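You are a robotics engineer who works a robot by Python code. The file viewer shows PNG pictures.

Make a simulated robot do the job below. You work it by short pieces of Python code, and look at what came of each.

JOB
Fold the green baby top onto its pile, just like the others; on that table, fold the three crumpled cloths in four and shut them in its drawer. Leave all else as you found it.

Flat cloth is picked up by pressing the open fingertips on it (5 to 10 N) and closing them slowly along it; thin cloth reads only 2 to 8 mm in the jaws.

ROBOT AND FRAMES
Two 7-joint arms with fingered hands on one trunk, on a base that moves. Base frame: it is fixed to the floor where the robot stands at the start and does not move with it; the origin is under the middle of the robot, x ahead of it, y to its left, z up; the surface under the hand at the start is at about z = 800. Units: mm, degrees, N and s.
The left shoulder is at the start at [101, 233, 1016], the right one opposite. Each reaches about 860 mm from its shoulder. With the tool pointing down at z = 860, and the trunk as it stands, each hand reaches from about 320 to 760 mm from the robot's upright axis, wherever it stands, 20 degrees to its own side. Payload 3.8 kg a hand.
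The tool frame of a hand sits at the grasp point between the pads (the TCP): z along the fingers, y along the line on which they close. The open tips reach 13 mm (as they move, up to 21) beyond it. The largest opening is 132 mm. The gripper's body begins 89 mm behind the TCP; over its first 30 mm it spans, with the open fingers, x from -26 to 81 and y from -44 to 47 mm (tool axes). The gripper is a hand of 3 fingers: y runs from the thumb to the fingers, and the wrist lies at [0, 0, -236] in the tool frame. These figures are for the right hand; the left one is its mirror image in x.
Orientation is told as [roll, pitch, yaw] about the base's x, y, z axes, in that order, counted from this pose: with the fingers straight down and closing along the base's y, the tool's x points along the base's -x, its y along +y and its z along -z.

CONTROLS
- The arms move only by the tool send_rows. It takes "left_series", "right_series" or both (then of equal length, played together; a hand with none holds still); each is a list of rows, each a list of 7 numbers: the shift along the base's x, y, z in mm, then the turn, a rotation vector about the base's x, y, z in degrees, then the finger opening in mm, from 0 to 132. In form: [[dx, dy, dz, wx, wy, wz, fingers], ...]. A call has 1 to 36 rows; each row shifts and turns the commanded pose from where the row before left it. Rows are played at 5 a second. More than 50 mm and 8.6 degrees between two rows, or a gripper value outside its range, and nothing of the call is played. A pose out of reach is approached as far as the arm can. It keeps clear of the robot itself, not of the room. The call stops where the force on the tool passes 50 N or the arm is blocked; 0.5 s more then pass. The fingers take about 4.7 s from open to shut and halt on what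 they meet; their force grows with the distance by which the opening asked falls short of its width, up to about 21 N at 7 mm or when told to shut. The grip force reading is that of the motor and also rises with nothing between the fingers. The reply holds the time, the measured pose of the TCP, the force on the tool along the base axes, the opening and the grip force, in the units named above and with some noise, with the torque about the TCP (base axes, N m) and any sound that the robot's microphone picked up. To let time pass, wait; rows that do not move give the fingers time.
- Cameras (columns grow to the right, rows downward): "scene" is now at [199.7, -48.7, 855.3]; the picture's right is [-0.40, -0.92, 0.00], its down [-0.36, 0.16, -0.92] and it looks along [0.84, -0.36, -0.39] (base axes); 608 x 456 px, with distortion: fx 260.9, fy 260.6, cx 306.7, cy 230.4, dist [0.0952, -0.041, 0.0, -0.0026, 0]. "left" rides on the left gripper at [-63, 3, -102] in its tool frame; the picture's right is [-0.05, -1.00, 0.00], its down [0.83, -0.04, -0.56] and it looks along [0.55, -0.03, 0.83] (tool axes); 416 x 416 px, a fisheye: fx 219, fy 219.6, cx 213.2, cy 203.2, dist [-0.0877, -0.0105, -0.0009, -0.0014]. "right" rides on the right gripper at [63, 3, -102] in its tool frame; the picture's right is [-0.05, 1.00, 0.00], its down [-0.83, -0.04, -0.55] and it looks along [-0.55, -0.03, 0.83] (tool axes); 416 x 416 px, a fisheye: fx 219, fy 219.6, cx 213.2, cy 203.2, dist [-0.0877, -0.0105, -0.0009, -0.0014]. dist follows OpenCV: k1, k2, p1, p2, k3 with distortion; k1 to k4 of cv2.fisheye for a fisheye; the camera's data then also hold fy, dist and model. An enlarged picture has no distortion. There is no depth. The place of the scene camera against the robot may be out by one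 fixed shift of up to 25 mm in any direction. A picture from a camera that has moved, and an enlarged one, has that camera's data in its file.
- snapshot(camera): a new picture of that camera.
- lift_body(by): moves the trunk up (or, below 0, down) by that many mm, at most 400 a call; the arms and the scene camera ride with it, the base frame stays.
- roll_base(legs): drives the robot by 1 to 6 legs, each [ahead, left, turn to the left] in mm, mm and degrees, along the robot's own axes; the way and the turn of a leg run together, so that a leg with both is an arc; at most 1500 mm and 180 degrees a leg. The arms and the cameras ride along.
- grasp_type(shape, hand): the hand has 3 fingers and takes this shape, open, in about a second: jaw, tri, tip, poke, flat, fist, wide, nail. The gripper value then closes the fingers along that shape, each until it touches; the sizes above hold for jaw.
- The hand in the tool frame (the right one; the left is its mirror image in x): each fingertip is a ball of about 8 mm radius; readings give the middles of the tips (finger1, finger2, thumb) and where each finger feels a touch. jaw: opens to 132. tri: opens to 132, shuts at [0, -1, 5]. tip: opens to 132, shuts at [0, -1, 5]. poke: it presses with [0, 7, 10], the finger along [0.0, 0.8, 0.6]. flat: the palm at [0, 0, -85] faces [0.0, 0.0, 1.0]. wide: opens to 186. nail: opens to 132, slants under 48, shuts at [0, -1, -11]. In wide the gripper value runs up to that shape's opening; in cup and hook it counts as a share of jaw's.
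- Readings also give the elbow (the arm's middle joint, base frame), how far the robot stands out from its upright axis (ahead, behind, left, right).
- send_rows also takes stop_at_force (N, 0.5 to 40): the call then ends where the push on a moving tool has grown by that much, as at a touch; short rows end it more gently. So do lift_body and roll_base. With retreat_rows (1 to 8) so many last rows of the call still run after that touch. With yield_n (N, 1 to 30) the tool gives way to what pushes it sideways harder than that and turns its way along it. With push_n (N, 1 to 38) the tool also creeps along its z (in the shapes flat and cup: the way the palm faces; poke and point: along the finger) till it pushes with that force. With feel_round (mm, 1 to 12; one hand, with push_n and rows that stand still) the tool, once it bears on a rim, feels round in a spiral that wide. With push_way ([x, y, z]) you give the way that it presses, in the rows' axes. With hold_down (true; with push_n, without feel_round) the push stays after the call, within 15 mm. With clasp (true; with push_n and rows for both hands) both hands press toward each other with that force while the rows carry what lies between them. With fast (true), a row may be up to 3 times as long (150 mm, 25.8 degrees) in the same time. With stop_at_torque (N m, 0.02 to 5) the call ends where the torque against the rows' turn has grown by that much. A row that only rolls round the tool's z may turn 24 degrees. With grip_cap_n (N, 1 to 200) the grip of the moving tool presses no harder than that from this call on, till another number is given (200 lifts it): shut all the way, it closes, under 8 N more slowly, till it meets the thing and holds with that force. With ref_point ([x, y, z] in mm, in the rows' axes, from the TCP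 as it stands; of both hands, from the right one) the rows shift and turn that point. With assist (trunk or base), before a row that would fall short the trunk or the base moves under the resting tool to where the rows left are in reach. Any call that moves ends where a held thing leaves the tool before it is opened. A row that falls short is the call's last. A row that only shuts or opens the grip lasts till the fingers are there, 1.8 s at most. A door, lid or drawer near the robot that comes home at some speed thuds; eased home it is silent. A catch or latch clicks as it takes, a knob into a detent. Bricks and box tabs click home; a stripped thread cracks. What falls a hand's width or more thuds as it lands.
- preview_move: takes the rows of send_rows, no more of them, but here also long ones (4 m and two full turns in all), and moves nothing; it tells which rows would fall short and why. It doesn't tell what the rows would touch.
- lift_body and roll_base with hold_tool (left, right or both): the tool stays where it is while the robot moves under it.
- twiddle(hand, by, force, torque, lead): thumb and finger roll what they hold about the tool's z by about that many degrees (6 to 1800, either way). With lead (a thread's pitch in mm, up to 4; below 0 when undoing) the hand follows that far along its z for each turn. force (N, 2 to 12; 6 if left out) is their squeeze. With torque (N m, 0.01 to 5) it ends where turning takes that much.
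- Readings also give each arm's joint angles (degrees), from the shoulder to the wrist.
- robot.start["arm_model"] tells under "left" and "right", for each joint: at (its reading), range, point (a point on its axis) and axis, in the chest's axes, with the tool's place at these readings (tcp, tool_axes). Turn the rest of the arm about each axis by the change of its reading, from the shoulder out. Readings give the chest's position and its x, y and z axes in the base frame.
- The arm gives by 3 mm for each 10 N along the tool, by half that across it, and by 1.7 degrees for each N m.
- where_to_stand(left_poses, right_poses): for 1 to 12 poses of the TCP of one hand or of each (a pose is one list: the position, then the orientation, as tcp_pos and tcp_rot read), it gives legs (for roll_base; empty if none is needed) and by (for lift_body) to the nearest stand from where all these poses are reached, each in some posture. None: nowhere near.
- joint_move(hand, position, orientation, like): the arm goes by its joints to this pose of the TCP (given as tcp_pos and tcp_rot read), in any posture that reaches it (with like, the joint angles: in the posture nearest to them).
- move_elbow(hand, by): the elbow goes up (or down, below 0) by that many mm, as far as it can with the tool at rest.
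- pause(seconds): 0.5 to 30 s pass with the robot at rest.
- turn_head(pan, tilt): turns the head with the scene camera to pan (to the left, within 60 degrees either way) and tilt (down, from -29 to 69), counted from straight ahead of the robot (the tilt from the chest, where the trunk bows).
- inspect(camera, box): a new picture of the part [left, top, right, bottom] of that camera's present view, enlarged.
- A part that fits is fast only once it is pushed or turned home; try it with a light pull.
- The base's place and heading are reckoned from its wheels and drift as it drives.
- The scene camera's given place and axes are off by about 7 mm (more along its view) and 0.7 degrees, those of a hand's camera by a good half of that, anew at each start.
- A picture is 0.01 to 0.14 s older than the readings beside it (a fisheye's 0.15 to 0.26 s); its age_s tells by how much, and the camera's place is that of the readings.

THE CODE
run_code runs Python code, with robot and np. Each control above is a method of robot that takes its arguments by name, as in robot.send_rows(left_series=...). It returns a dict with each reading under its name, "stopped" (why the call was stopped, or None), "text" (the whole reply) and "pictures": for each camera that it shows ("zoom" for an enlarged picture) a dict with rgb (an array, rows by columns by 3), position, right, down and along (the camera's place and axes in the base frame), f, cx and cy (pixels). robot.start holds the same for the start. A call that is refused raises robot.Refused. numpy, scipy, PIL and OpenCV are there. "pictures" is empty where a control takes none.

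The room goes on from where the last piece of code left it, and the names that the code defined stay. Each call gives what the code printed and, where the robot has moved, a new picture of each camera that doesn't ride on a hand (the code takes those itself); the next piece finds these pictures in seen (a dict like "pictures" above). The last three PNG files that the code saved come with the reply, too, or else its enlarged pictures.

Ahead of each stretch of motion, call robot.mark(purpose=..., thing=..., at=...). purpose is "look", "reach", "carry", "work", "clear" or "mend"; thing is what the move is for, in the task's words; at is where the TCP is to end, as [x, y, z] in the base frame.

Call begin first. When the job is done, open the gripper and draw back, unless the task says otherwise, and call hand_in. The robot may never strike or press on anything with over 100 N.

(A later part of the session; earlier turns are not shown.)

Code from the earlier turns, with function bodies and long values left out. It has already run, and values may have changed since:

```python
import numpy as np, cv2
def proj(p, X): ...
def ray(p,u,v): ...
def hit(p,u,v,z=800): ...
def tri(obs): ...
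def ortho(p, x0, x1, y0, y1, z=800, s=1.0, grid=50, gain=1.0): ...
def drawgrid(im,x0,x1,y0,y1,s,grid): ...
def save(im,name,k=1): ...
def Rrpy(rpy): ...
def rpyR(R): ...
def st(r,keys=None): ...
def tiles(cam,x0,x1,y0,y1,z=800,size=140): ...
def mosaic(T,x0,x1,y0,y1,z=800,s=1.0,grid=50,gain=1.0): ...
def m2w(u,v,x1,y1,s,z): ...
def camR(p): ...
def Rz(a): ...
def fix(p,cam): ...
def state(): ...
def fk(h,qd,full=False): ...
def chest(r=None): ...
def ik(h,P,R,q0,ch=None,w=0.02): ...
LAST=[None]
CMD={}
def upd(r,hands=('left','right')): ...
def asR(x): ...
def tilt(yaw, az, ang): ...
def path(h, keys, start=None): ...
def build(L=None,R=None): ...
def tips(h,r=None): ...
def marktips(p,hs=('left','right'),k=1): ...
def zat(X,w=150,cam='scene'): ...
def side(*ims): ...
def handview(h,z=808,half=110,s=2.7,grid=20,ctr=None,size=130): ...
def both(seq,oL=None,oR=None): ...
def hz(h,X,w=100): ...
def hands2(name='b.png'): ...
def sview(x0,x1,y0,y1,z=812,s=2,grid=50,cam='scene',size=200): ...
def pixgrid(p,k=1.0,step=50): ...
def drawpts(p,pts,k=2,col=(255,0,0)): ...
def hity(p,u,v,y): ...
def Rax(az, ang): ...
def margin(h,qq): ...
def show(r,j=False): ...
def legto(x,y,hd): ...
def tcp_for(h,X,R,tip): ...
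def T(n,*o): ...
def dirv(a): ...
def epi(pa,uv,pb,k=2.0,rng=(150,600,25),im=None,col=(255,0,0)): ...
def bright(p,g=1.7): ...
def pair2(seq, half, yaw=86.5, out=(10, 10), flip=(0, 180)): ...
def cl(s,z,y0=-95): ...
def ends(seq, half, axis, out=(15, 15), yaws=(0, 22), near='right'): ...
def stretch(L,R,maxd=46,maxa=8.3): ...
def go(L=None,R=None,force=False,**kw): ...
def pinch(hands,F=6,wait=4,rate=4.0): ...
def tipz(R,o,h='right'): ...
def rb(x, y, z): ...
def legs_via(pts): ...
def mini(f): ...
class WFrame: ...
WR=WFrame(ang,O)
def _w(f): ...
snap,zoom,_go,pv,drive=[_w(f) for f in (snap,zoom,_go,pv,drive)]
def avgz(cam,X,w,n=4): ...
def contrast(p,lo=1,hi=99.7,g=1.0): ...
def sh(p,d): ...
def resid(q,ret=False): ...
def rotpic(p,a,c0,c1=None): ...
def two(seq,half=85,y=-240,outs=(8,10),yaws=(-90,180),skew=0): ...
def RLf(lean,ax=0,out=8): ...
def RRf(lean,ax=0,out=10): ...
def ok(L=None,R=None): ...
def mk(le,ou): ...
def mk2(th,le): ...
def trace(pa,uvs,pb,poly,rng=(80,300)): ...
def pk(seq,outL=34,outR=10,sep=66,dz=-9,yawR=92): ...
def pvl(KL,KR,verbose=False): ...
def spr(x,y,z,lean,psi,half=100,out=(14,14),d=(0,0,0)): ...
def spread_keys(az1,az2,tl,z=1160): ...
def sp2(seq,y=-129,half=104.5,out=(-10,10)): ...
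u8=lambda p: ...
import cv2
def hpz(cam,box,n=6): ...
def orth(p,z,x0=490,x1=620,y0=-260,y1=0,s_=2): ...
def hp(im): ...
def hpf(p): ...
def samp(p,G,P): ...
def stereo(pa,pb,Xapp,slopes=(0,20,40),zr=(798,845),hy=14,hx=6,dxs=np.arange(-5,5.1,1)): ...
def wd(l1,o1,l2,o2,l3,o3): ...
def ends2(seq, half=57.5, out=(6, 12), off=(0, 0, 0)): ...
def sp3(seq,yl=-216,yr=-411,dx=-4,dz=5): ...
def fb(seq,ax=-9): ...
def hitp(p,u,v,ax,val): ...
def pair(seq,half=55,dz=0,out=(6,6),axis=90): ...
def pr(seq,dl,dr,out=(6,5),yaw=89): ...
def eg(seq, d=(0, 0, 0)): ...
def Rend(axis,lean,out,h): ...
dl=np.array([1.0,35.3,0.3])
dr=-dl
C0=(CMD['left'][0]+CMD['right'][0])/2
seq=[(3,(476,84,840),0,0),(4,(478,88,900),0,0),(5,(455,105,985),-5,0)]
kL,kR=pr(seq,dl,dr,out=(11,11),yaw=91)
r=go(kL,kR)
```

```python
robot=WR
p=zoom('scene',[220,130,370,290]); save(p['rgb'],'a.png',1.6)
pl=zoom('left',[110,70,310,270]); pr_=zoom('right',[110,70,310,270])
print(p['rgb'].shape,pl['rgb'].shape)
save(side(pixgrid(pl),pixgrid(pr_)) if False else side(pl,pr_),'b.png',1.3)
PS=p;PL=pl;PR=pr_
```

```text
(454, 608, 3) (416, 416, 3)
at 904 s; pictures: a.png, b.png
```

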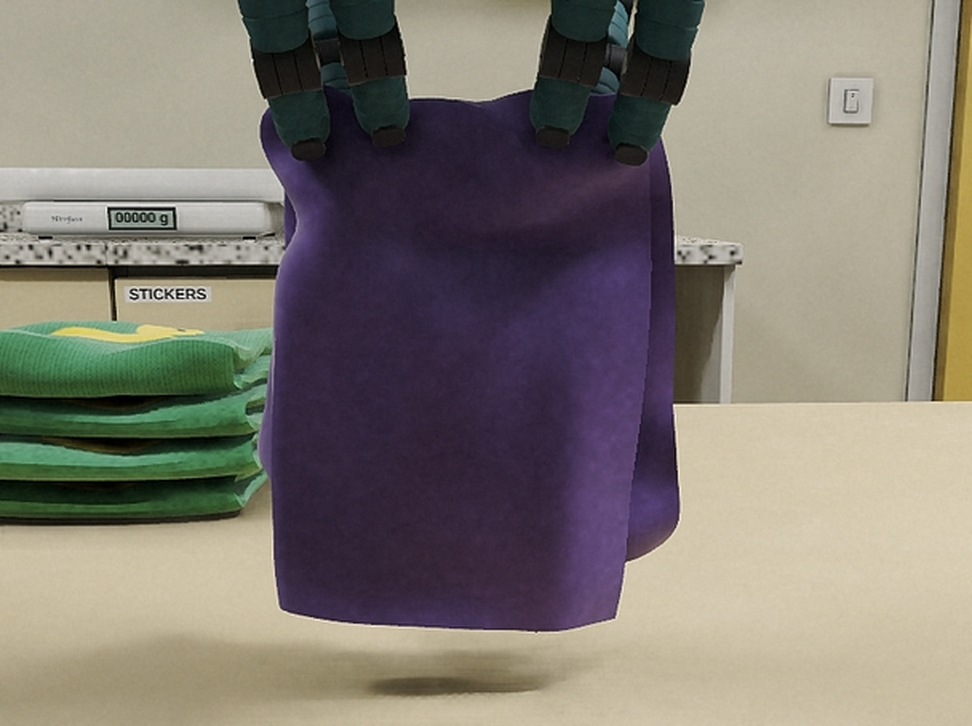

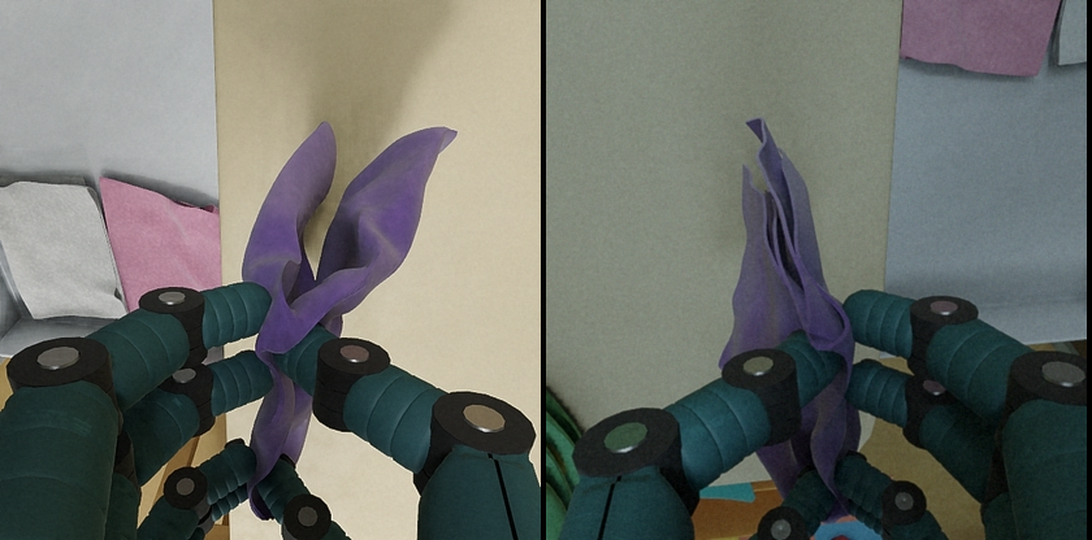

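```python
robot=WR
T('nearL',(PS,281/1.6,609/1.6),(PL,325/1.3,122/1.3))
T('nearR',(PS,615/1.6,617/1.6),(PR,(755-546)/1.3,120/1.3))
T('farR',(PS,677/1.6,530/1.6),(PR,(745-546)/1.3,165/1.3))
T('farL',(PS,264/1.6,470/1.6),(PL,456/1.3,131/1.3))
for z in (820,835,850,865,880): 
    X=hit(PL,456/1.3,131/1.3,z); print(z,np.round(X),np.round(np.array(proj(PS,X))*1.6))
for z in (820,835,850,865,880): 
    X=hit(PR,(745-546)/1.3,165/1.3,z); print(z,np.round(X),np.round(np.array(proj(PS,X))*1.6))
print(PS['position'])
```

```text
nearL [462.5 163.8 830.1] [0.7, 0.7]
nearR [476.6  51.5 818.2] [3.1, 3.1]
farR [477.5  45.7 854.1] [12.3, 12.3]
farL [517.7 174.7 863.6] [1.3, 1.3]
820 [530. 163. 820.] [308. 575.]
835 [526. 167. 835.] [296. 539.]
850 [522. 170. 850.] [283. 503.]
865 [518. 174. 865.] [270. 465.]
880 [514. 177. 880.] [257. 426.]
820 [484.  69. 820.] [570. 608.]
835 [483.  64. 835.] [585. 567.]
850 [482.  59. 850.] [600. 526.]
865 [480.  55. 865.] [616. 484.]
880 [479.  50. 880.] [631. 440.]
[ 93.29268749 112.49014222 957.3       ]
at 904 s; pictures: none, as the robot has not moved
```

```python
robot=WR
PR=zoom('right',[160,100,240,200]); PS=zoom('scene',[220,130,370,290]); PL=zoom('left',[190,100,290,200])
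im=np.clip(PR['rgb'].astype(float)*1.9,0,255).astype(np.uint8); im=cv2.resize(im,None,fx=2.2,fy=2.2,interpolation=cv2.INTER_CUBIC)
def epi(im,Pa,u,v,Pb,k,col,xs=range(440,560,10)):
    o,d=np.array(Pa['position']),ray(Pa,u,v)
    if isinstance(d,tuple): o,d=d
    for x in xs:
        X=o+d*(x-o[0])/d[0]; q=np.array(proj(Pb,X))*k
        cv2.circle(im,(int(q[0]),int(q[1])),2,col,-1)
        if x%20==0: cv2.putText(im,'%d,%d,%d'%tuple(X),(int(q[0])+3,int(q[1])-4+(x//20%2)*18),cv2.FONT_HERSHEY_SIMPLEX,0.35,col,1)
epi(im,PS,677/1.6,530/1.6,PR,2.2,(255,255,0)); epi(im,PS,615/1.6,617/1.6,PR,2.2,(255,0,0))
save(im,'a.png',1); save(PS['rgb'],'b.png',1.6); save(PL['rgb'],'c.png',1.6)
```

```text
at 904 s; pictures: a.png, b.png, c.png
```

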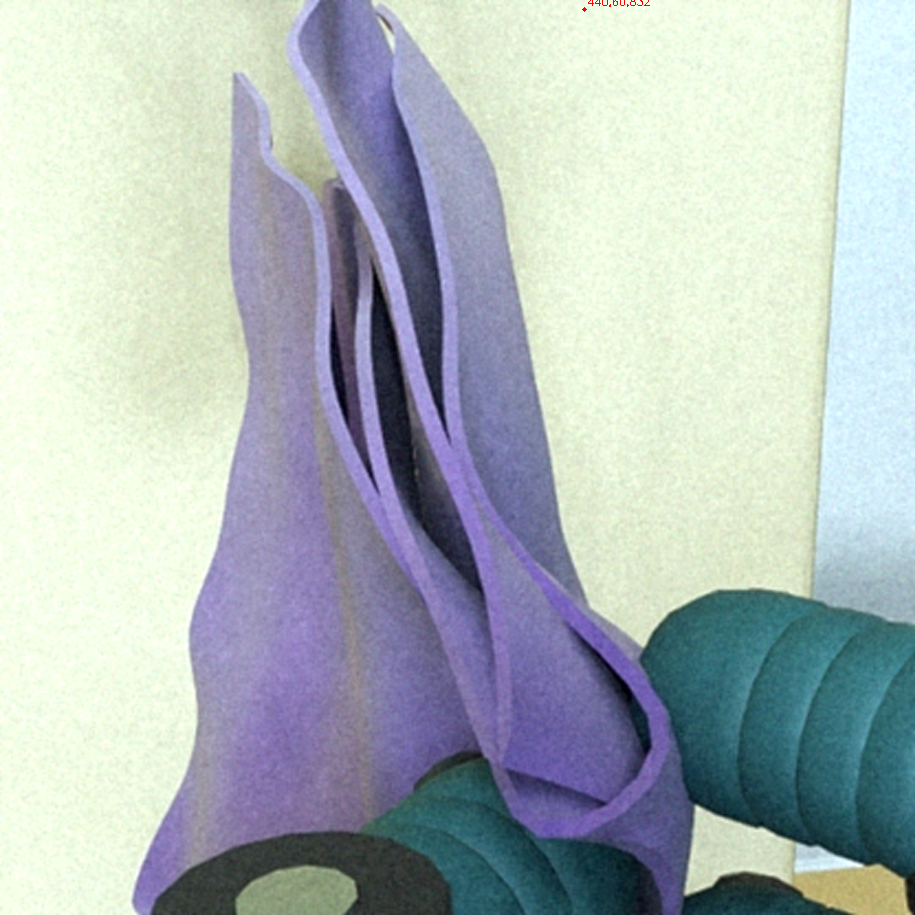

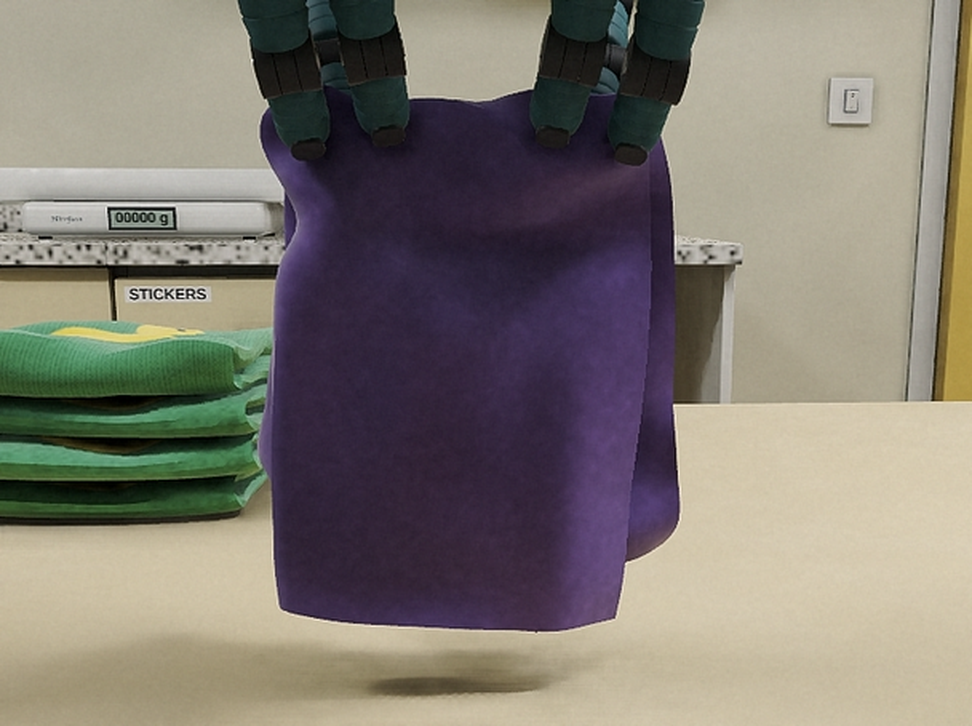

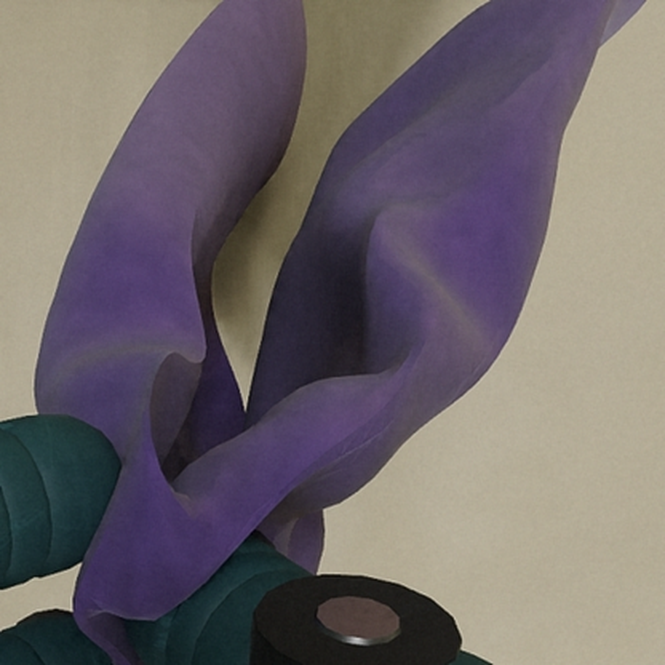

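```python
robot=WR
for nm,(u,v) in dict(l4=(385,8),l2=(330,182),l1=(237,72)).items():
    print(nm,[ (np.round(hit(PR,u/2.2,v/2.2,z)).tolist(), np.round(np.array(proj(PS,hit(PR,u/2.2,v/2.2,z)))*1.6).tolist()) for z in (820,835,850,865,880)])
print(PR['position'],PL['position'])
print([np.round(t) for t in tips('right')],[np.round(np.array(proj(PS,t))*1.6) for t in tips('right')+tips('left')] if isinstance(tips('right'),list) else [np.round(np.array(proj(PS,t))*1.6) for t in list(tips('right'))+list(tips('left'))])
```

```text
l4 [([465.0, 62.0, 820.0], [598.0, 627.0]), ([465.0, 58.0, 835.0], [612.0, 584.0]), ([464.0, 53.0, 850.0], [626.0, 540.0]), ([464.0, 49.0, 865.0], [641.0, 495.0]), ([464.0, 44.0, 880.0], [655.0, 449.0])]
l2 [([475.0, 83.0, 820.0], [531.0, 619.0]), ([474.0, 78.0, 835.0], [548.0, 576.0]), ([473.0, 72.0, 850.0], [566.0, 533.0]), ([472.0, 66.0, 865.0], [584.0, 490.0]), ([472.0, 61.0, 880.0], [602.0, 445.0])]
l1 [([485.0, 68.0, 820.0], [572.0, 608.0]), ([484.0, 64.0, 835.0], [587.0, 567.0]), ([482.0, 59.0, 850.0], [602.0, 526.0]), ([481.0, 54.0, 865.0], [617.0, 483.0]), ([479.0, 49.0, 880.0], [633.0, 440.0])]
[ 461.05943337  -10.61499417 1068.21278934] [ 461.72622527  221.41800309 1072.64588517]
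[array([445.,  58., 976.]), array([445.,  81., 981.]), array([462.,  70., 980.])] [array([626., 135.]), array([549., 116.]), array([581., 126.]), array([296., 131.]), array([381., 116.]), array([340., 126.])]
at 904 s; pictures: none, as the robot has not moved
```

```python
robot=WR
dl=np.array([1.0,35.0,0.3]); dr=-dl
Y=180
def seqA(dx=0):
    return [(4,(345+dx,160,980),0,0),(3,(322+dx,Y,920),5,0),(3,(322+dx,Y,850),20,0),(2,(320+dx,Y,822),26,0),(2,(304+dx,Y,800),28,0),(2,(272+dx,Y,775),28,0),(2,(238+dx,Y,746),23,0),(2,(208+dx,Y,716),13,0),(2,(185+dx,Y,692),-1,0),
      (2,(184+dx,Y,688),-4,24),(2,(152+dx,Y,699),-22,24),(2,(175+dx,Y,755),-23,24),(2,(210+dx,Y,835),-16,24)]
kL,kR=pr(seqA(),dl,dr,out=(11,11),yaw=91)
print(pvl([k[1:] for k in kL],[k[1:] for k in kR]))
```

```text
every row is in reach
at 904 s; pictures: scene
```

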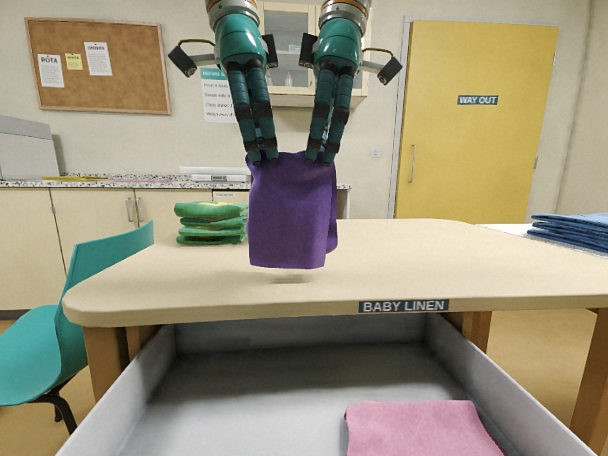

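```python
robot=WR
kL,kR=pr(seqA(100),dl+[0,-40,0],dr+[0,-40,0],out=(11,11),yaw=91)
t=pvl([k[1:] for k in kL],[k[1:] for k in kR]); print(t)
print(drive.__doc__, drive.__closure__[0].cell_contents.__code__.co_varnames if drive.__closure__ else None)
print(legto(-235,180,0))
```

```text
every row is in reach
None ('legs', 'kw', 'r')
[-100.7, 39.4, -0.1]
at 904 s; pictures: scene
```

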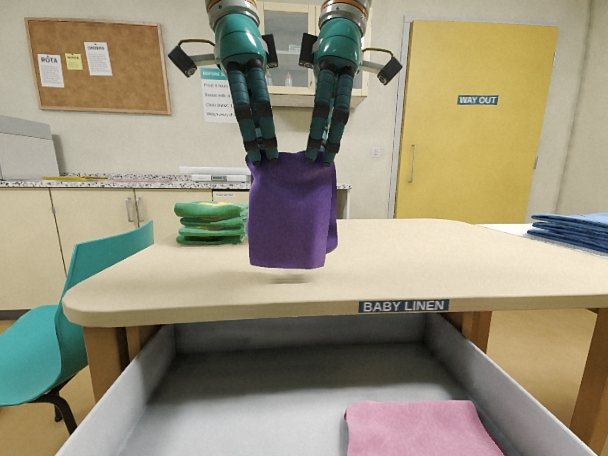

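```python
robot=WR
WR.mark(purpose='carry',thing='purple cloth',at=[323,215,850])
r=drive([[-100,35,0]])
print(LAST[0]['robot x, y, heading'],CMD['left'][0],CMD['right'][0])
r=WR.turn_head(pan=-3,tilt=24); upd(r)
dl=np.array([1.0,35.0,0.3]); dr=-dl
kL,kR=pr([(2,(328,168,960),0,0),(3,(320,Y,900),8,0),(3,(320,Y,842),20,0)],dl,dr,out=(11,11),yaw=91)
r=go(kL,kR)
hands2('b.png')
```

```text
L pos [356.5, 175.3, 982.2] rot [5.0, 10.0, 92.0] F [-1.3, -2.3, -0.9] open 8.0 grip 21.1 
R pos [354.6, 103.6, 982.4] rot [5.0, -11.0, 90.0] F [0.2, 2.8, 0.4] open 6.3 grip 21.3 
   ['stops so far: 1']
base [-229.3, 173.4, 0.2] [660.0, 280.0, 320.0, 380.0]
[-229.3, 173.4, 0.2] [356.5 175.3 982.2] [354.6 103.6 982.4]
L pos [322.0, 215.3, 842.0] rot [-20.0, 11.0, 87.0] F [-0.7, 0.1, -0.9] open 2.3 grip 9.5 
R pos [319.3, 144.9, 841.7] rot [-21.0, -10.0, 95.0] F [0.1, 0.7, 0.2] open 4.6 grip 9.3 
   ['stops so far: 1']
at 912 s; pictures: scene, b.png
```

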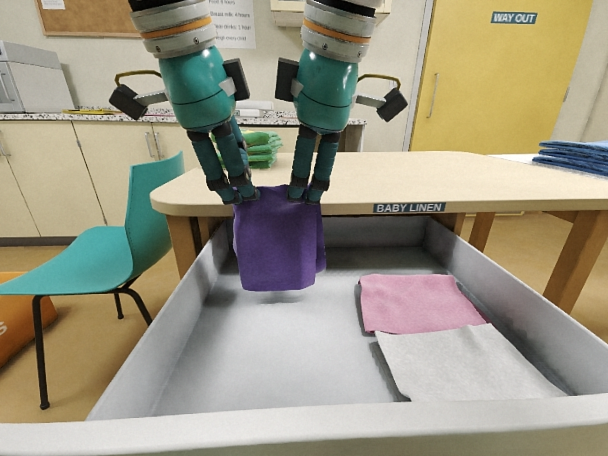

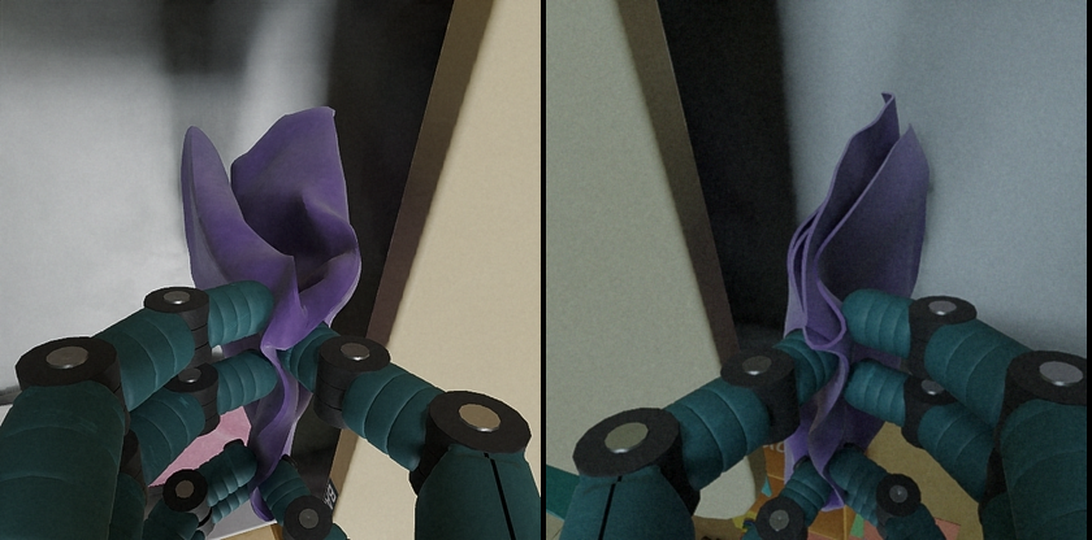

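```python
robot=WR
PS=zoom('scene',[205,175,365,305]); PL=zoom('left',[110,70,310,270]); PR=zoom('right',[110,70,310,270])
save(PS['rgb'],'a.png',1.6); save(side(PL,PR),'b.png',1.3)
print(CMD['left'][2],CMD['right'][2])
```

```text
0.0 0.0
at 912 s; pictures: a.png, b.png
```

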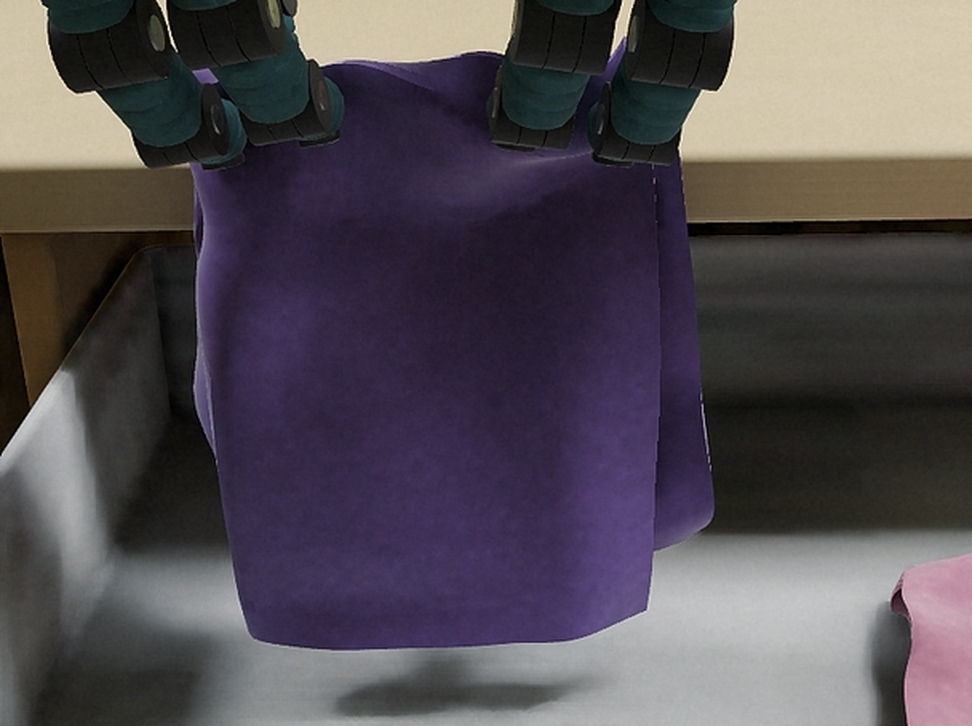

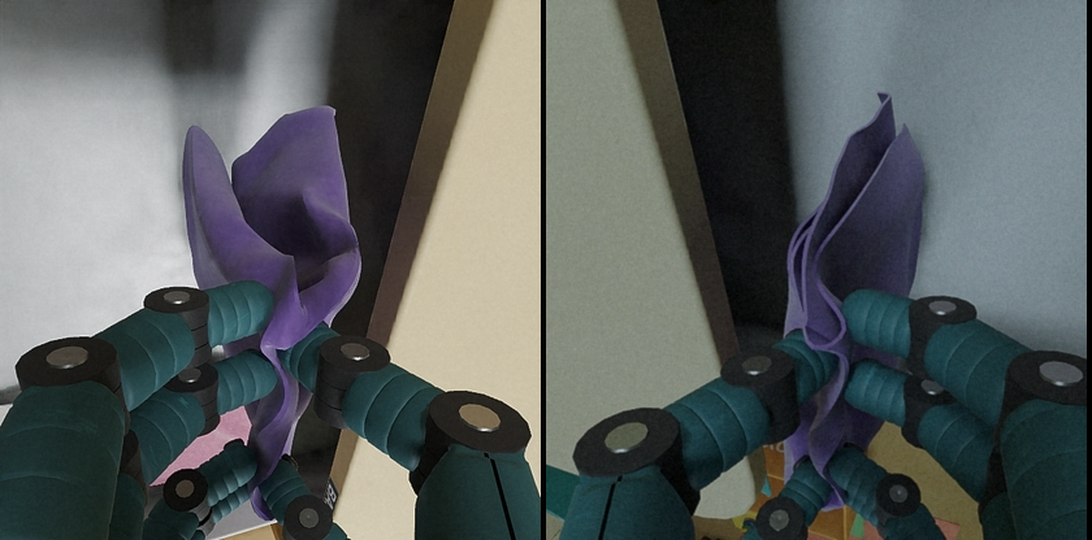

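```python
robot=WR
T('nearL',(PS,250/1.6,636/1.6),(PL,191/1.3,125/1.3))
T('nearR4',(PS,647/1.6,609/1.6),(PR,(905-546)/1.3,123/1.3))
T('nearR3',(PS,713/1.6,520/1.6),(PR,(885-546)/1.3,93/1.3))
for z in (690,705,720,735):
    X=hit(PL,333/1.3,108/1.3,z); print(z,np.round(X),np.round(np.array(proj(PS,X))*1.6))
```

```text
nearL [329.1 230.8 686.6] [0.6, 0.6]
nearR4 [333.  123.1 689.8] [1.7, 1.7]
nearR3 [337.1 105.3 715.8] [2.1, 2.1]
690 [405. 238. 690.] [270. 485.]
705 [397. 241. 705.] [249. 455.]
720 [390. 245. 720.] [228. 424.]
735 [382. 249. 735.] [206. 391.]
at 912 s; pictures: none, as the robot has not moved
```

```python
robot=WR
WR.mark(purpose='carry',thing='purple cloth',at=[179,215,692])
kL,kR=pr([(2,(308,Y,822),25,0),(2,(286,Y,803),28,0),(2,(258,Y,779),28,0),(2,(228,Y,750),24,0)],dl,dr,out=(11,11),yaw=91)
r=go(kL,kR)
hands2('b.png')
```

```text
L pos [229.5, 215.7, 750.6] rot [-24.0, 10.0, 86.0] F [-0.9, -0.2, -1.5] open 2.3 grip 9.5 
R pos [227.4, 145.1, 749.6] rot [-24.0, -10.0, 96.0] F [0.2, 0.8, 0.2] open 4.6 grip 10.0 
   ['stops so far: 1']
at 914 s; pictures: scene, b.png
```

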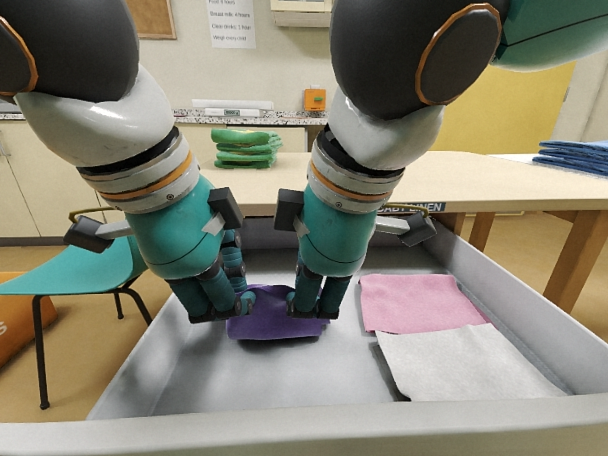

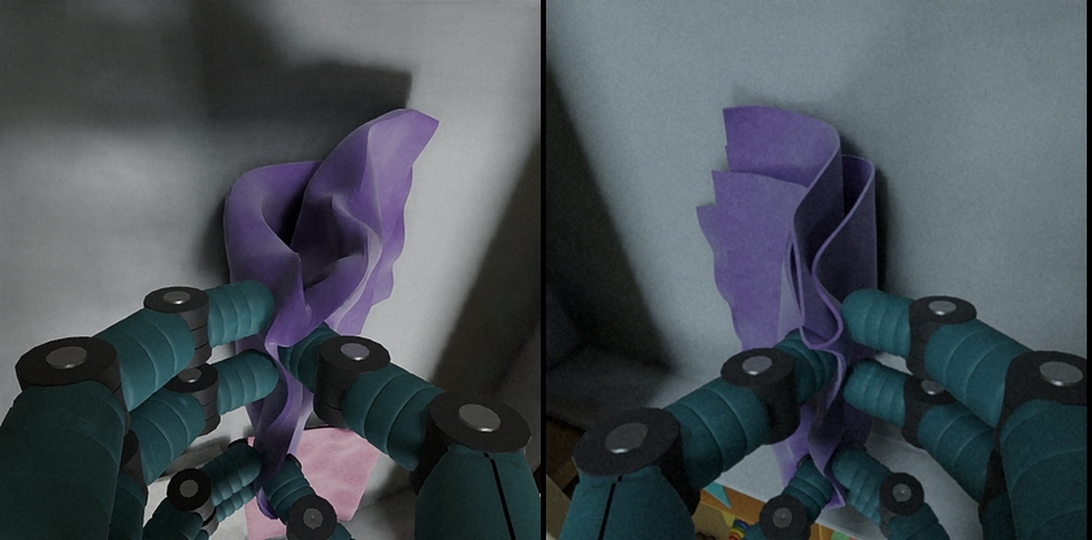

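```python
robot=WR
PL=zoom('left',[110,70,310,270]); PR=zoom('right',[110,70,310,270])
for nm,P,u,v,z in [('farL',PL,438,122,675),('L2',PL,390,297,668),('R3',PR,724-546,108,665),('R2',PR,712-546,171,668),('R1',PR,697-546,207,670),('R1b',PR,735-546,335,670),('bellyR',PR,875-546,170,668),('bellyL',PL,228,200,668)]:
    print(nm,np.round(hit(P,u/1.3,v/1.3,z)))
```

```text
farL [330. 250. 675.]
L2 [339. 158. 668.]
R3 [309. 108. 665.]
R2 [319. 132. 668.]
R1 [331. 149. 670.]
R1b [327. 226. 670.]
bellyR [244. 123. 668.]
bellyL [242. 224. 668.]
at 914 s; pictures: 3450_zoom.png, 3451_zoom.png
```

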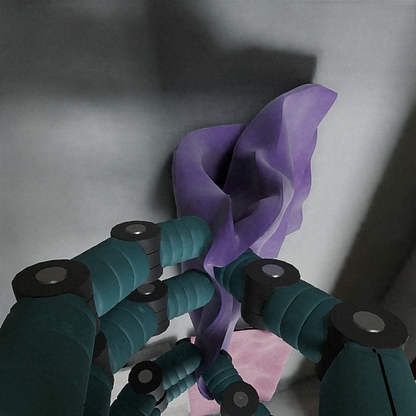

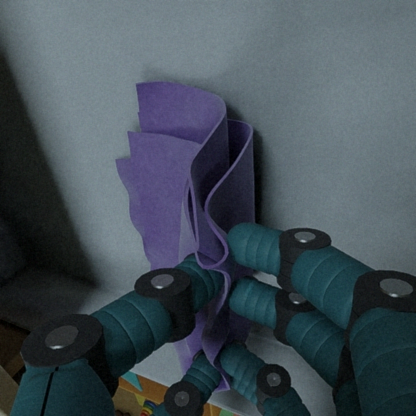

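```python
robot=WR
kL,kR=pr([(2,(199,Y,720),14,0),(2,(176,Y,692),-1,0)],dl,dr,out=(11,11),yaw=91)
r=go(kL,kR)
hands2('b.png')
```

```text
L pos [176.3, 214.2, 692.5] rot [1.0, 11.0, 91.0] F [-0.8, 0.4, -1.0] open 2.3 grip 9.7 
R pos [175.5, 145.1, 691.7] rot [1.0, -11.0, 91.0] F [-0.1, 0.5, 0.4] open 4.6 grip 9.3 
   ['stops so far: 1']
at 916 s; pictures: scene, b.png
```

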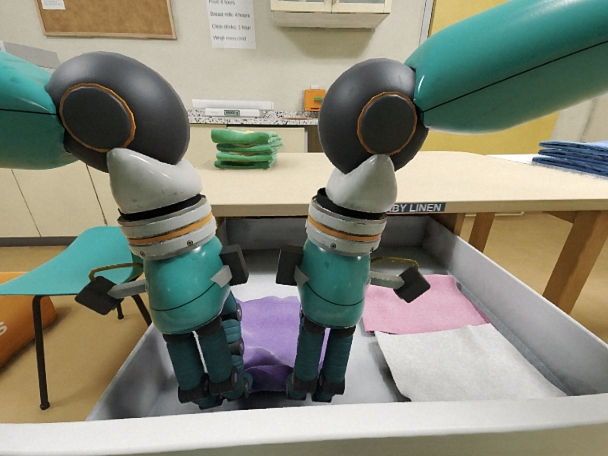

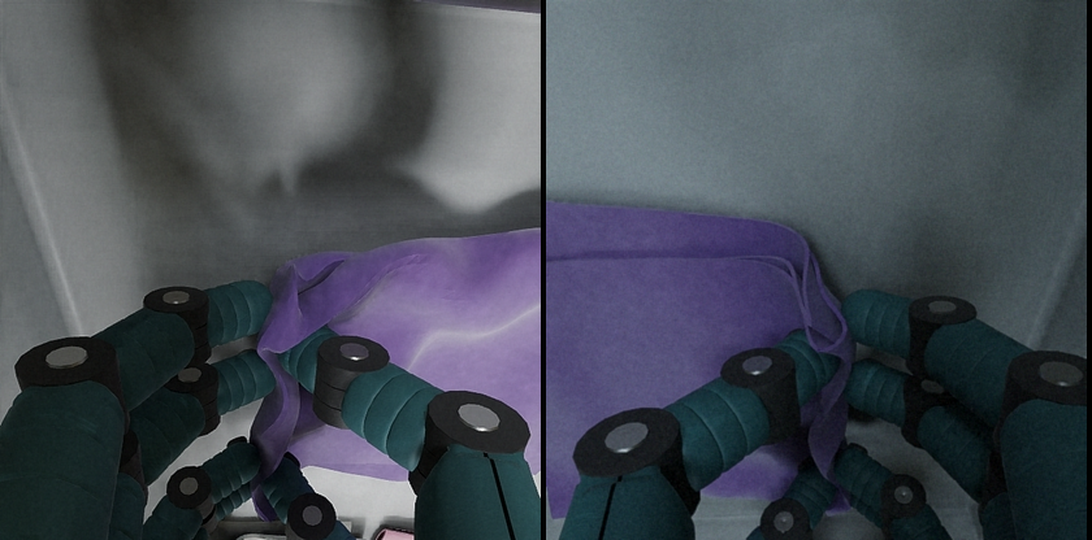

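```python
robot=WR
WR.mark(purpose='clear',thing='purple cloth',at=[211,215,840])
kL,kR=pr([(3,(175,Y,688),-4,24),(3,(153,Y,699),-23,24),(2,(176,Y,755),-23,24),(2,(210,Y,840),-14,24)],dl,dr,out=(11,11),yaw=91)
r=go(kL,kR)
save(side(handview('left',z=668,half=120,s=2.2,ctr=np.array([240,180,0])),handview('right',z=668,half=120,s=2.2,ctr=np.array([240,180,0]))),'b.png',1)
```

```text
L pos [211.3, 215.4, 840.7] rot [14.0, 11.0, 94.0] F [-0.6, 0.4, -0.9] open 25.6 grip 0.1 
R pos [208.6, 145.0, 840.5] rot [14.0, -11.0, 88.0] F [-0.0, 0.1, 0.6] open 24.3 grip 0.0 
   ['stops so far: 1']
at 919 s; pictures: scene, b.png
```

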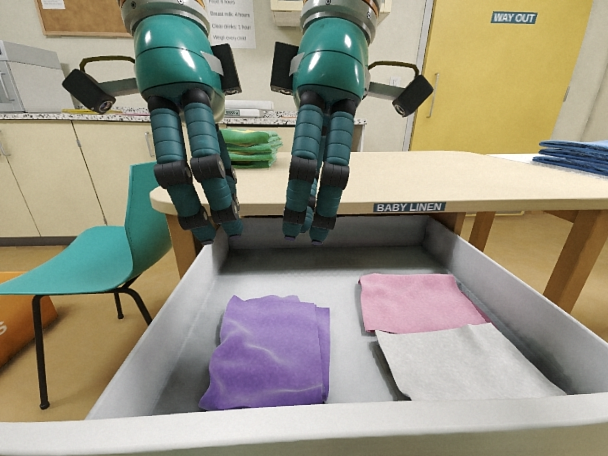

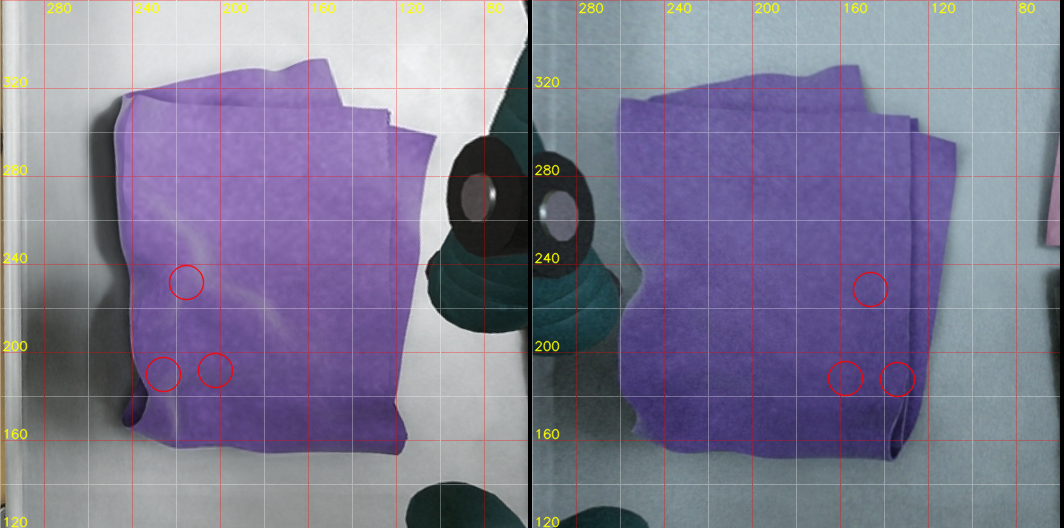

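```python
robot=WR
save(zoom('scene',[185,255,375,420])['rgb'],'a.png',1.6)
save(zoom('scene',[345,255,580,420])['rgb'],'b.png',1.6)
save(sview(100,420,-150,310,z=667,s=2),'c.png',1)
```

```text
at 919 s; pictures: a.png, b.png, c.png
```

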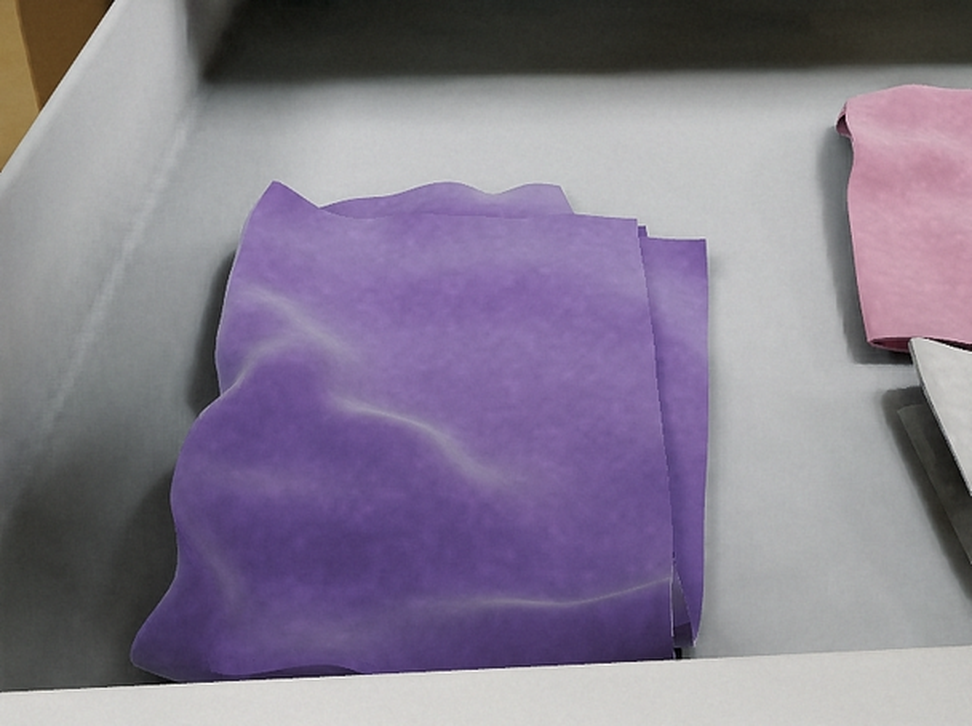

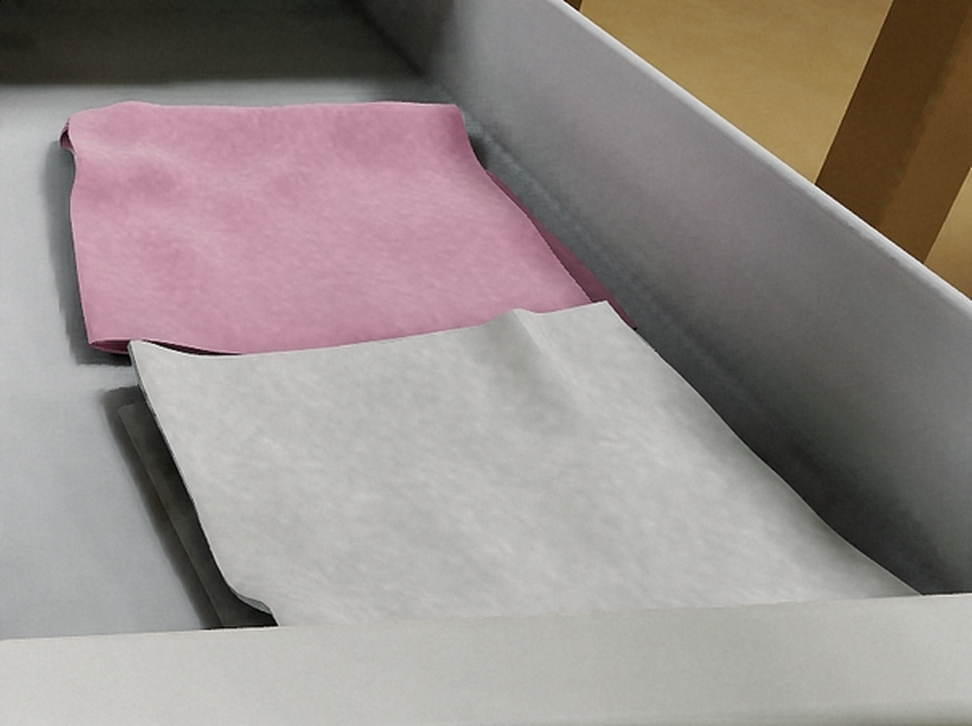

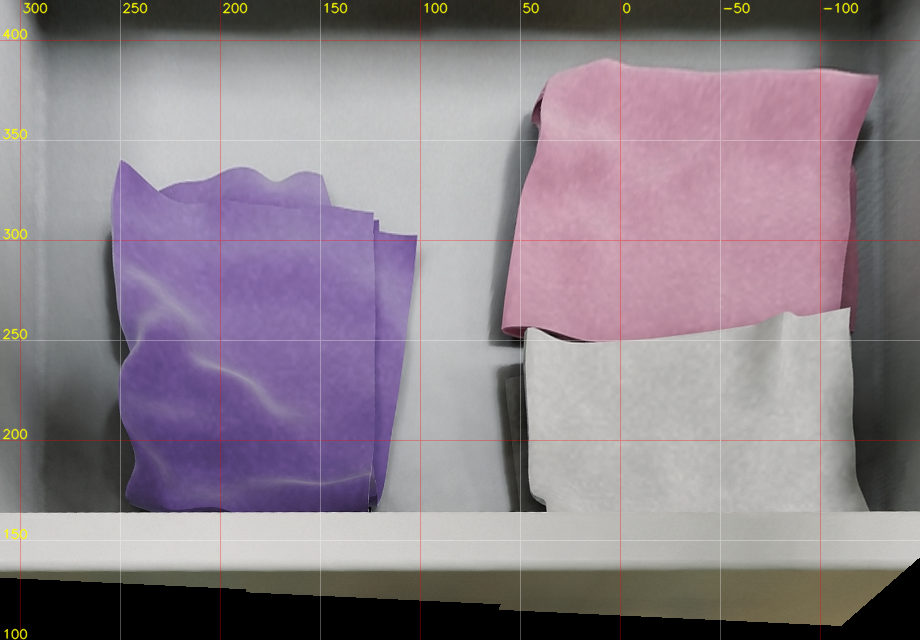

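```python
robot=WR
print(LAST[0]['robot x, y, heading'],LAST[0]['trunk travel left (down, up)'],LAST[0]['right_joint angles'])
def plan(dx,y,l0,l1,out,yaw=91):
    R0=Rax(0,l0)@Rax(90,out)@asR(yaw); R1=Rax(0,l1)@Rax(90,out)@asR(yaw)
    B0=np.array([46.5+dx,y,712.5]); B1=B0+[332,0,0]
    return [(B0-70*R0[:,2]+[0,0,30],R0,34),(B0+3*R0[:,2],R0,34),((B0+B1)/2,Rax(0,(l0+l1)/2)@Rax(90,out)@asR(yaw),34),(B1+3*R1[:,2],R1,34),(B1-90*R1[:,2],R1,34)]
KL=[(np.array([250,330,900.]),None,None)]+[(None,None,None)]*4
for dx in (0,70,130,180):
    for (l0,l1,out) in ((35,35,15),(45,45,15),(45,45,25),(55,55,20)):
        KLx=[(np.array([150+dx,330,900.]),None,None)]+[(None,None,None)]*4
        t=pvl(KLx,plan(dx,70,l0,l1,out)); print(dx,l0,l1,out,t[:230].replace('\n',' | '))
```

```text
[-229.6, 173.5, 0.2] [-386.0, 96.0] [110.1, 50.4, -80.8, 100.5, 108.4, -76.0, -108.4]
0 35 35 15 right hand would fall short: row 1, 2, 3 (row 1: joint 4 at its end (1 is at the shoulder); short by 118.0 mm and 26.0 degrees; another posture of the arm reaches the last pose; with assist the robot looks for a place from which t
0 45 45 15 right hand would fall short: row 1, 2, 3 (row 1: joint 4 at its end (1 is at the shoulder); short by 133.0 mm and 33.0 degrees; another posture of the arm reaches the last pose; with assist the robot looks for a place from which t
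0 45 45 25 right hand would fall short: row 1, 2, 3 (row 1: joint 4 at its end (1 is at the shoulder); short by 137.0 mm and 34.0 degrees; another posture of the arm reaches the last pose; with assist the robot looks for a place from which t
0 55 55 20 right hand would fall short: row 1, 2, 3 (row 1: joint 4 at its end (1 is at the shoulder); short by 149.0 mm and 43.0 degrees; another posture of the arm reaches the last pose; with assist the robot looks for a place from which t
70 35 35 15 right hand would fall short: row 1, 2 (row 1: joint 4 at its end (1 is at the shoulder); short by 71.0 mm and 20.0 degrees; another posture of the arm reaches the last pose; with assist the robot looks for a place from which the r
70 45 45 15 right hand would fall short: row 1, 2, 3 (row 1: joint 4 at its end (1 is at the shoulder); short by 86.0 mm and 29.0 degrees; another posture of the arm reaches the last pose; with assist the robot looks for a place from which th
70 45 45 25 right hand would fall short: row 1, 2, 3 (row 1: joint 4 at its end (1 is at the shoulder); short by 90.0 mm and 31.0 degrees; another posture of the arm reaches the last pose; with assist the robot looks for a place from which th
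70 55 55 20 right hand would fall short: row 1, 2, 3 (row 1: joint 4 at its end (1 is at the shoulder); short by 101.0 mm and 38.0 degrees; another posture of the arm reaches the last pose; with assist the robot looks for a place from which t
130 35 35 15 right hand would fall short: row 1, 2 (row 1: joint 4 at its end (1 is at the shoulder); short by 37.0 mm and 15.0 degrees; another posture of the arm reaches the last pose; with assist the robot looks for a place from which the r
130 45 45 15 right hand would fall short: row 1, 2 (row 1: joint 4 at its end (1 is at the shoulder); short by 50.0 mm and 22.0 degrees; another posture of the arm reaches the last pose; with assist the robot looks for a place from which the r
130 45 45 25 right hand would fall short: row 1, 2 (row 1: joint 4 at its end (1 is at the shoulder); short by 56.0 mm and 24.0 degrees; another posture of the arm reaches the last pose; with assist the robot looks for a place from which the r
130 55 55 20 right hand would fall short: row 1, 2 (row 1: joint 4 at its end (1 is at the shoulder); short by 67.0 mm and 32.0 degrees; another posture of the arm reaches the last pose; with assist the robot looks for a place from which the r
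180 35 35 15 right hand would fall short: row 1 (row 1: joint 4 at its end (1 is at the shoulder); short by 11.0 mm and 5.0 degrees; another posture of the arm reaches the last pose; with assist the robot looks for a place from which the rows 
180 45 45 15 right hand would fall short: row 1 (row 1: joint 4 at its end (1 is at the shoulder); short by 28.0 mm and 15.0 degrees; another posture of the arm reaches the last pose; with assist the robot looks for a place from which the rows
180 45 45 25 right hand would fall short: row 1, 4 (row 1: joint 4 at its end (1 is at the shoulder); short by 29.0 mm and 15.0 degrees; another posture of the arm reaches the last pose; with assist the robot looks for a place from which the r
180 55 55 20 right hand would fall short: row 1, 2 (row 1: joint 4 at its end (1 is at the shoulder); short by 44.0 mm and 25.0 degrees; another posture of the arm reaches the last pose; with assist the robot looks for a place from which the r
at 919 s; pictures: scene
```

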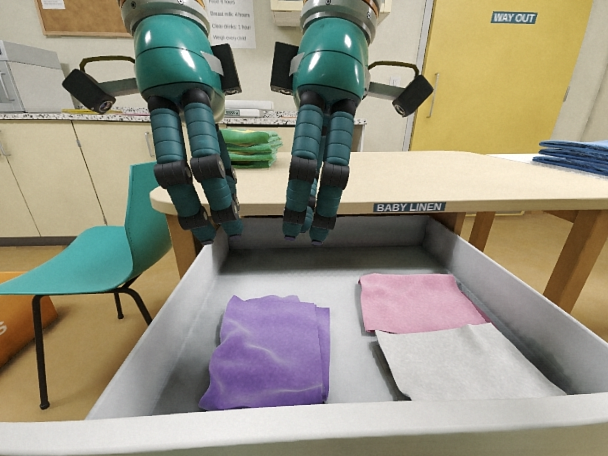

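```python
robot=WR
r=LAST[0]
print(r['chest position'],r['chest axes'],r['right_elbow'],r['left_elbow'])
am=WR.start['arm_model'] if hasattr(WR,'start') else None
print(am['right'])
for dx in (170,200,230,260):
    for (l0,l1,out) in ((30,40,10),(30,50,10),(35,45,0),(35,50,15)):
        KLx=[(np.array([50+dx,300,900.]),None,None)]+[(None,None,None)]*4
        P=plan(dx,70,l0,l1,out); P[0]=(P[1][0]-55*P[1][1][:,2],P[0][1],34)
        t=pvl(KLx,P); print(dx,l0,l1,out,t[:130].replace('\n',' | '))
```

```text
[-192.9, 173.8, 1085.0] [[0.9014458255177193, 0.002806003684529157, -0.4330000000000001], [-0.003191519956233423, 1.0000280317072963, 0.0], [0.4329667818869287, 0.0014511314470863174, 0.9014000000000002]] [157.2, -175.3, 1104.8] [147.1, 534.4, 1040.9]
{'at': [-60.52, 105.95, 122.82, 113.12, 116.58, -109.64, -50.74], 'range': [[-66.0, 170.0], [-23.0, 147.0], [-147.0, 147.0], [2.0, 144.0], [-164.0, 164.0], [-115.0, 115.0], [-172.0, 172.0]], 'point': [[20.0, -173.9, 0.0], [2.2, -239.9, 9.9], [0.4, -332.5, 37.5], [9.9, -541.6, 127.0], [56.2, -507.6, 208.6], [144.2, -386.0, 344.3], [173.3, -385.7, 297.7]], 'axis': [[0.0, -0.9553, 0.2955], [-0.4922, 0.2572, 0.8316], [-0.0188, -0.9583, 0.2853], [-0.8853, 0.1486, 0.4406], [0.4347, 0.601, 0.6708], [0.5439, -0.7688, 0.3364], [0.5299, 0.0039, -0.848]], 'slides': [False, False, False, False, False, False, False], 'tcp': [269.4, -385.0, 143.9], 'tool_axes': [[-0.848, -0.0087, -0.53], [-0.0094, 1.0, -0.0013], [0.5299, 0.0039, -0.848]]}
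170 30 40 10 every row is in reach
170 30 50 10 every row is in reach
170 35 45 0 every row is in reach
170 35 50 15 every row is in reach
200 30 40 10 every row is in reach
200 30 50 10 every row is in reach
200 35 45 0 every row is in reach
200 35 50 15 every row is in reach
230 30 40 10 right hand would fall short: row 4 (row 4: the arm is stretched; short by 27.0 mm and 1.0 degrees; another posture of the arm reac
230 30 50 10 right hand would fall short: row 4 (row 4: the arm is stretched; short by 8.0 mm and 0.0 degrees; another posture of the arm reach
230 35 45 0 right hand would fall short: row 4 (row 4: the arm is stretched; short by 20.0 mm and 1.0 degrees; another posture of the arm reac
230 35 50 15 right hand would fall short: row 4 (row 4: joint 7 at its end (1 is at the shoulder); short by 12.0 mm and 0.0 degrees; another po
260 30 40 10 right hand would fall short: row 4, 5 (row 4: the arm is stretched; short by 59.0 mm and 2.0 degrees; another posture of the arm r
260 30 50 10 right hand would fall short: row 4 (row 4: the arm is stretched; short by 41.0 mm and 2.0 degrees; another posture of the arm reac
260 35 45 0 right hand would fall short: row 4, 5 (row 4: the arm is stretched; short by 52.0 mm and 1.0 degrees; another posture of the arm r
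260 35 50 15 right hand would fall short: row 4 (row 4: joint 7 at its end (1 is at the shoulder); short by 43.0 mm and 2.0 degrees; another po
at 919 s; pictures: scene
```

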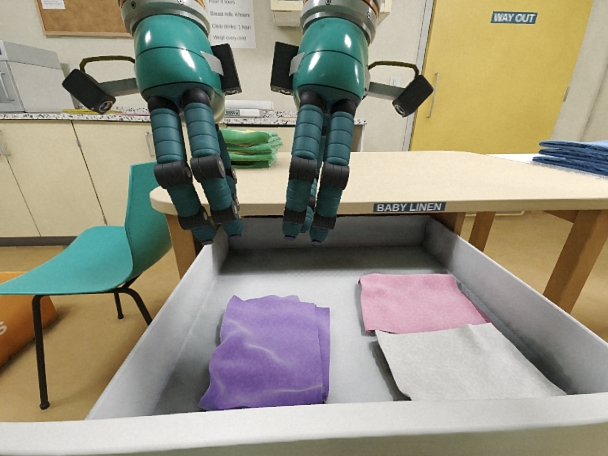

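```python
robot=WR
import os
st=WR.start
p=st['pictures']['scene']
print({k:(v if k!='rgb' else v.shape) for k,v in p.items()})
save(p['rgb'],'a.png',1.5)
save(side(snap('left'),snap('right')),'b.png',1.2)
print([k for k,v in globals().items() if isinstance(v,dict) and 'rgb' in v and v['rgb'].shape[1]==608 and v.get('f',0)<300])
```

```text
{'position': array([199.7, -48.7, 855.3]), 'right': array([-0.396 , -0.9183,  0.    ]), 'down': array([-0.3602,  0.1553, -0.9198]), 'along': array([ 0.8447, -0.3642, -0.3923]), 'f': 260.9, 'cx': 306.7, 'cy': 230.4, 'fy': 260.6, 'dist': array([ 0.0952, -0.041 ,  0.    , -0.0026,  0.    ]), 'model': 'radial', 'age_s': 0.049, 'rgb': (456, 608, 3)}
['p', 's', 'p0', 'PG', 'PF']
at 919 s; pictures: a.png, b.png
```

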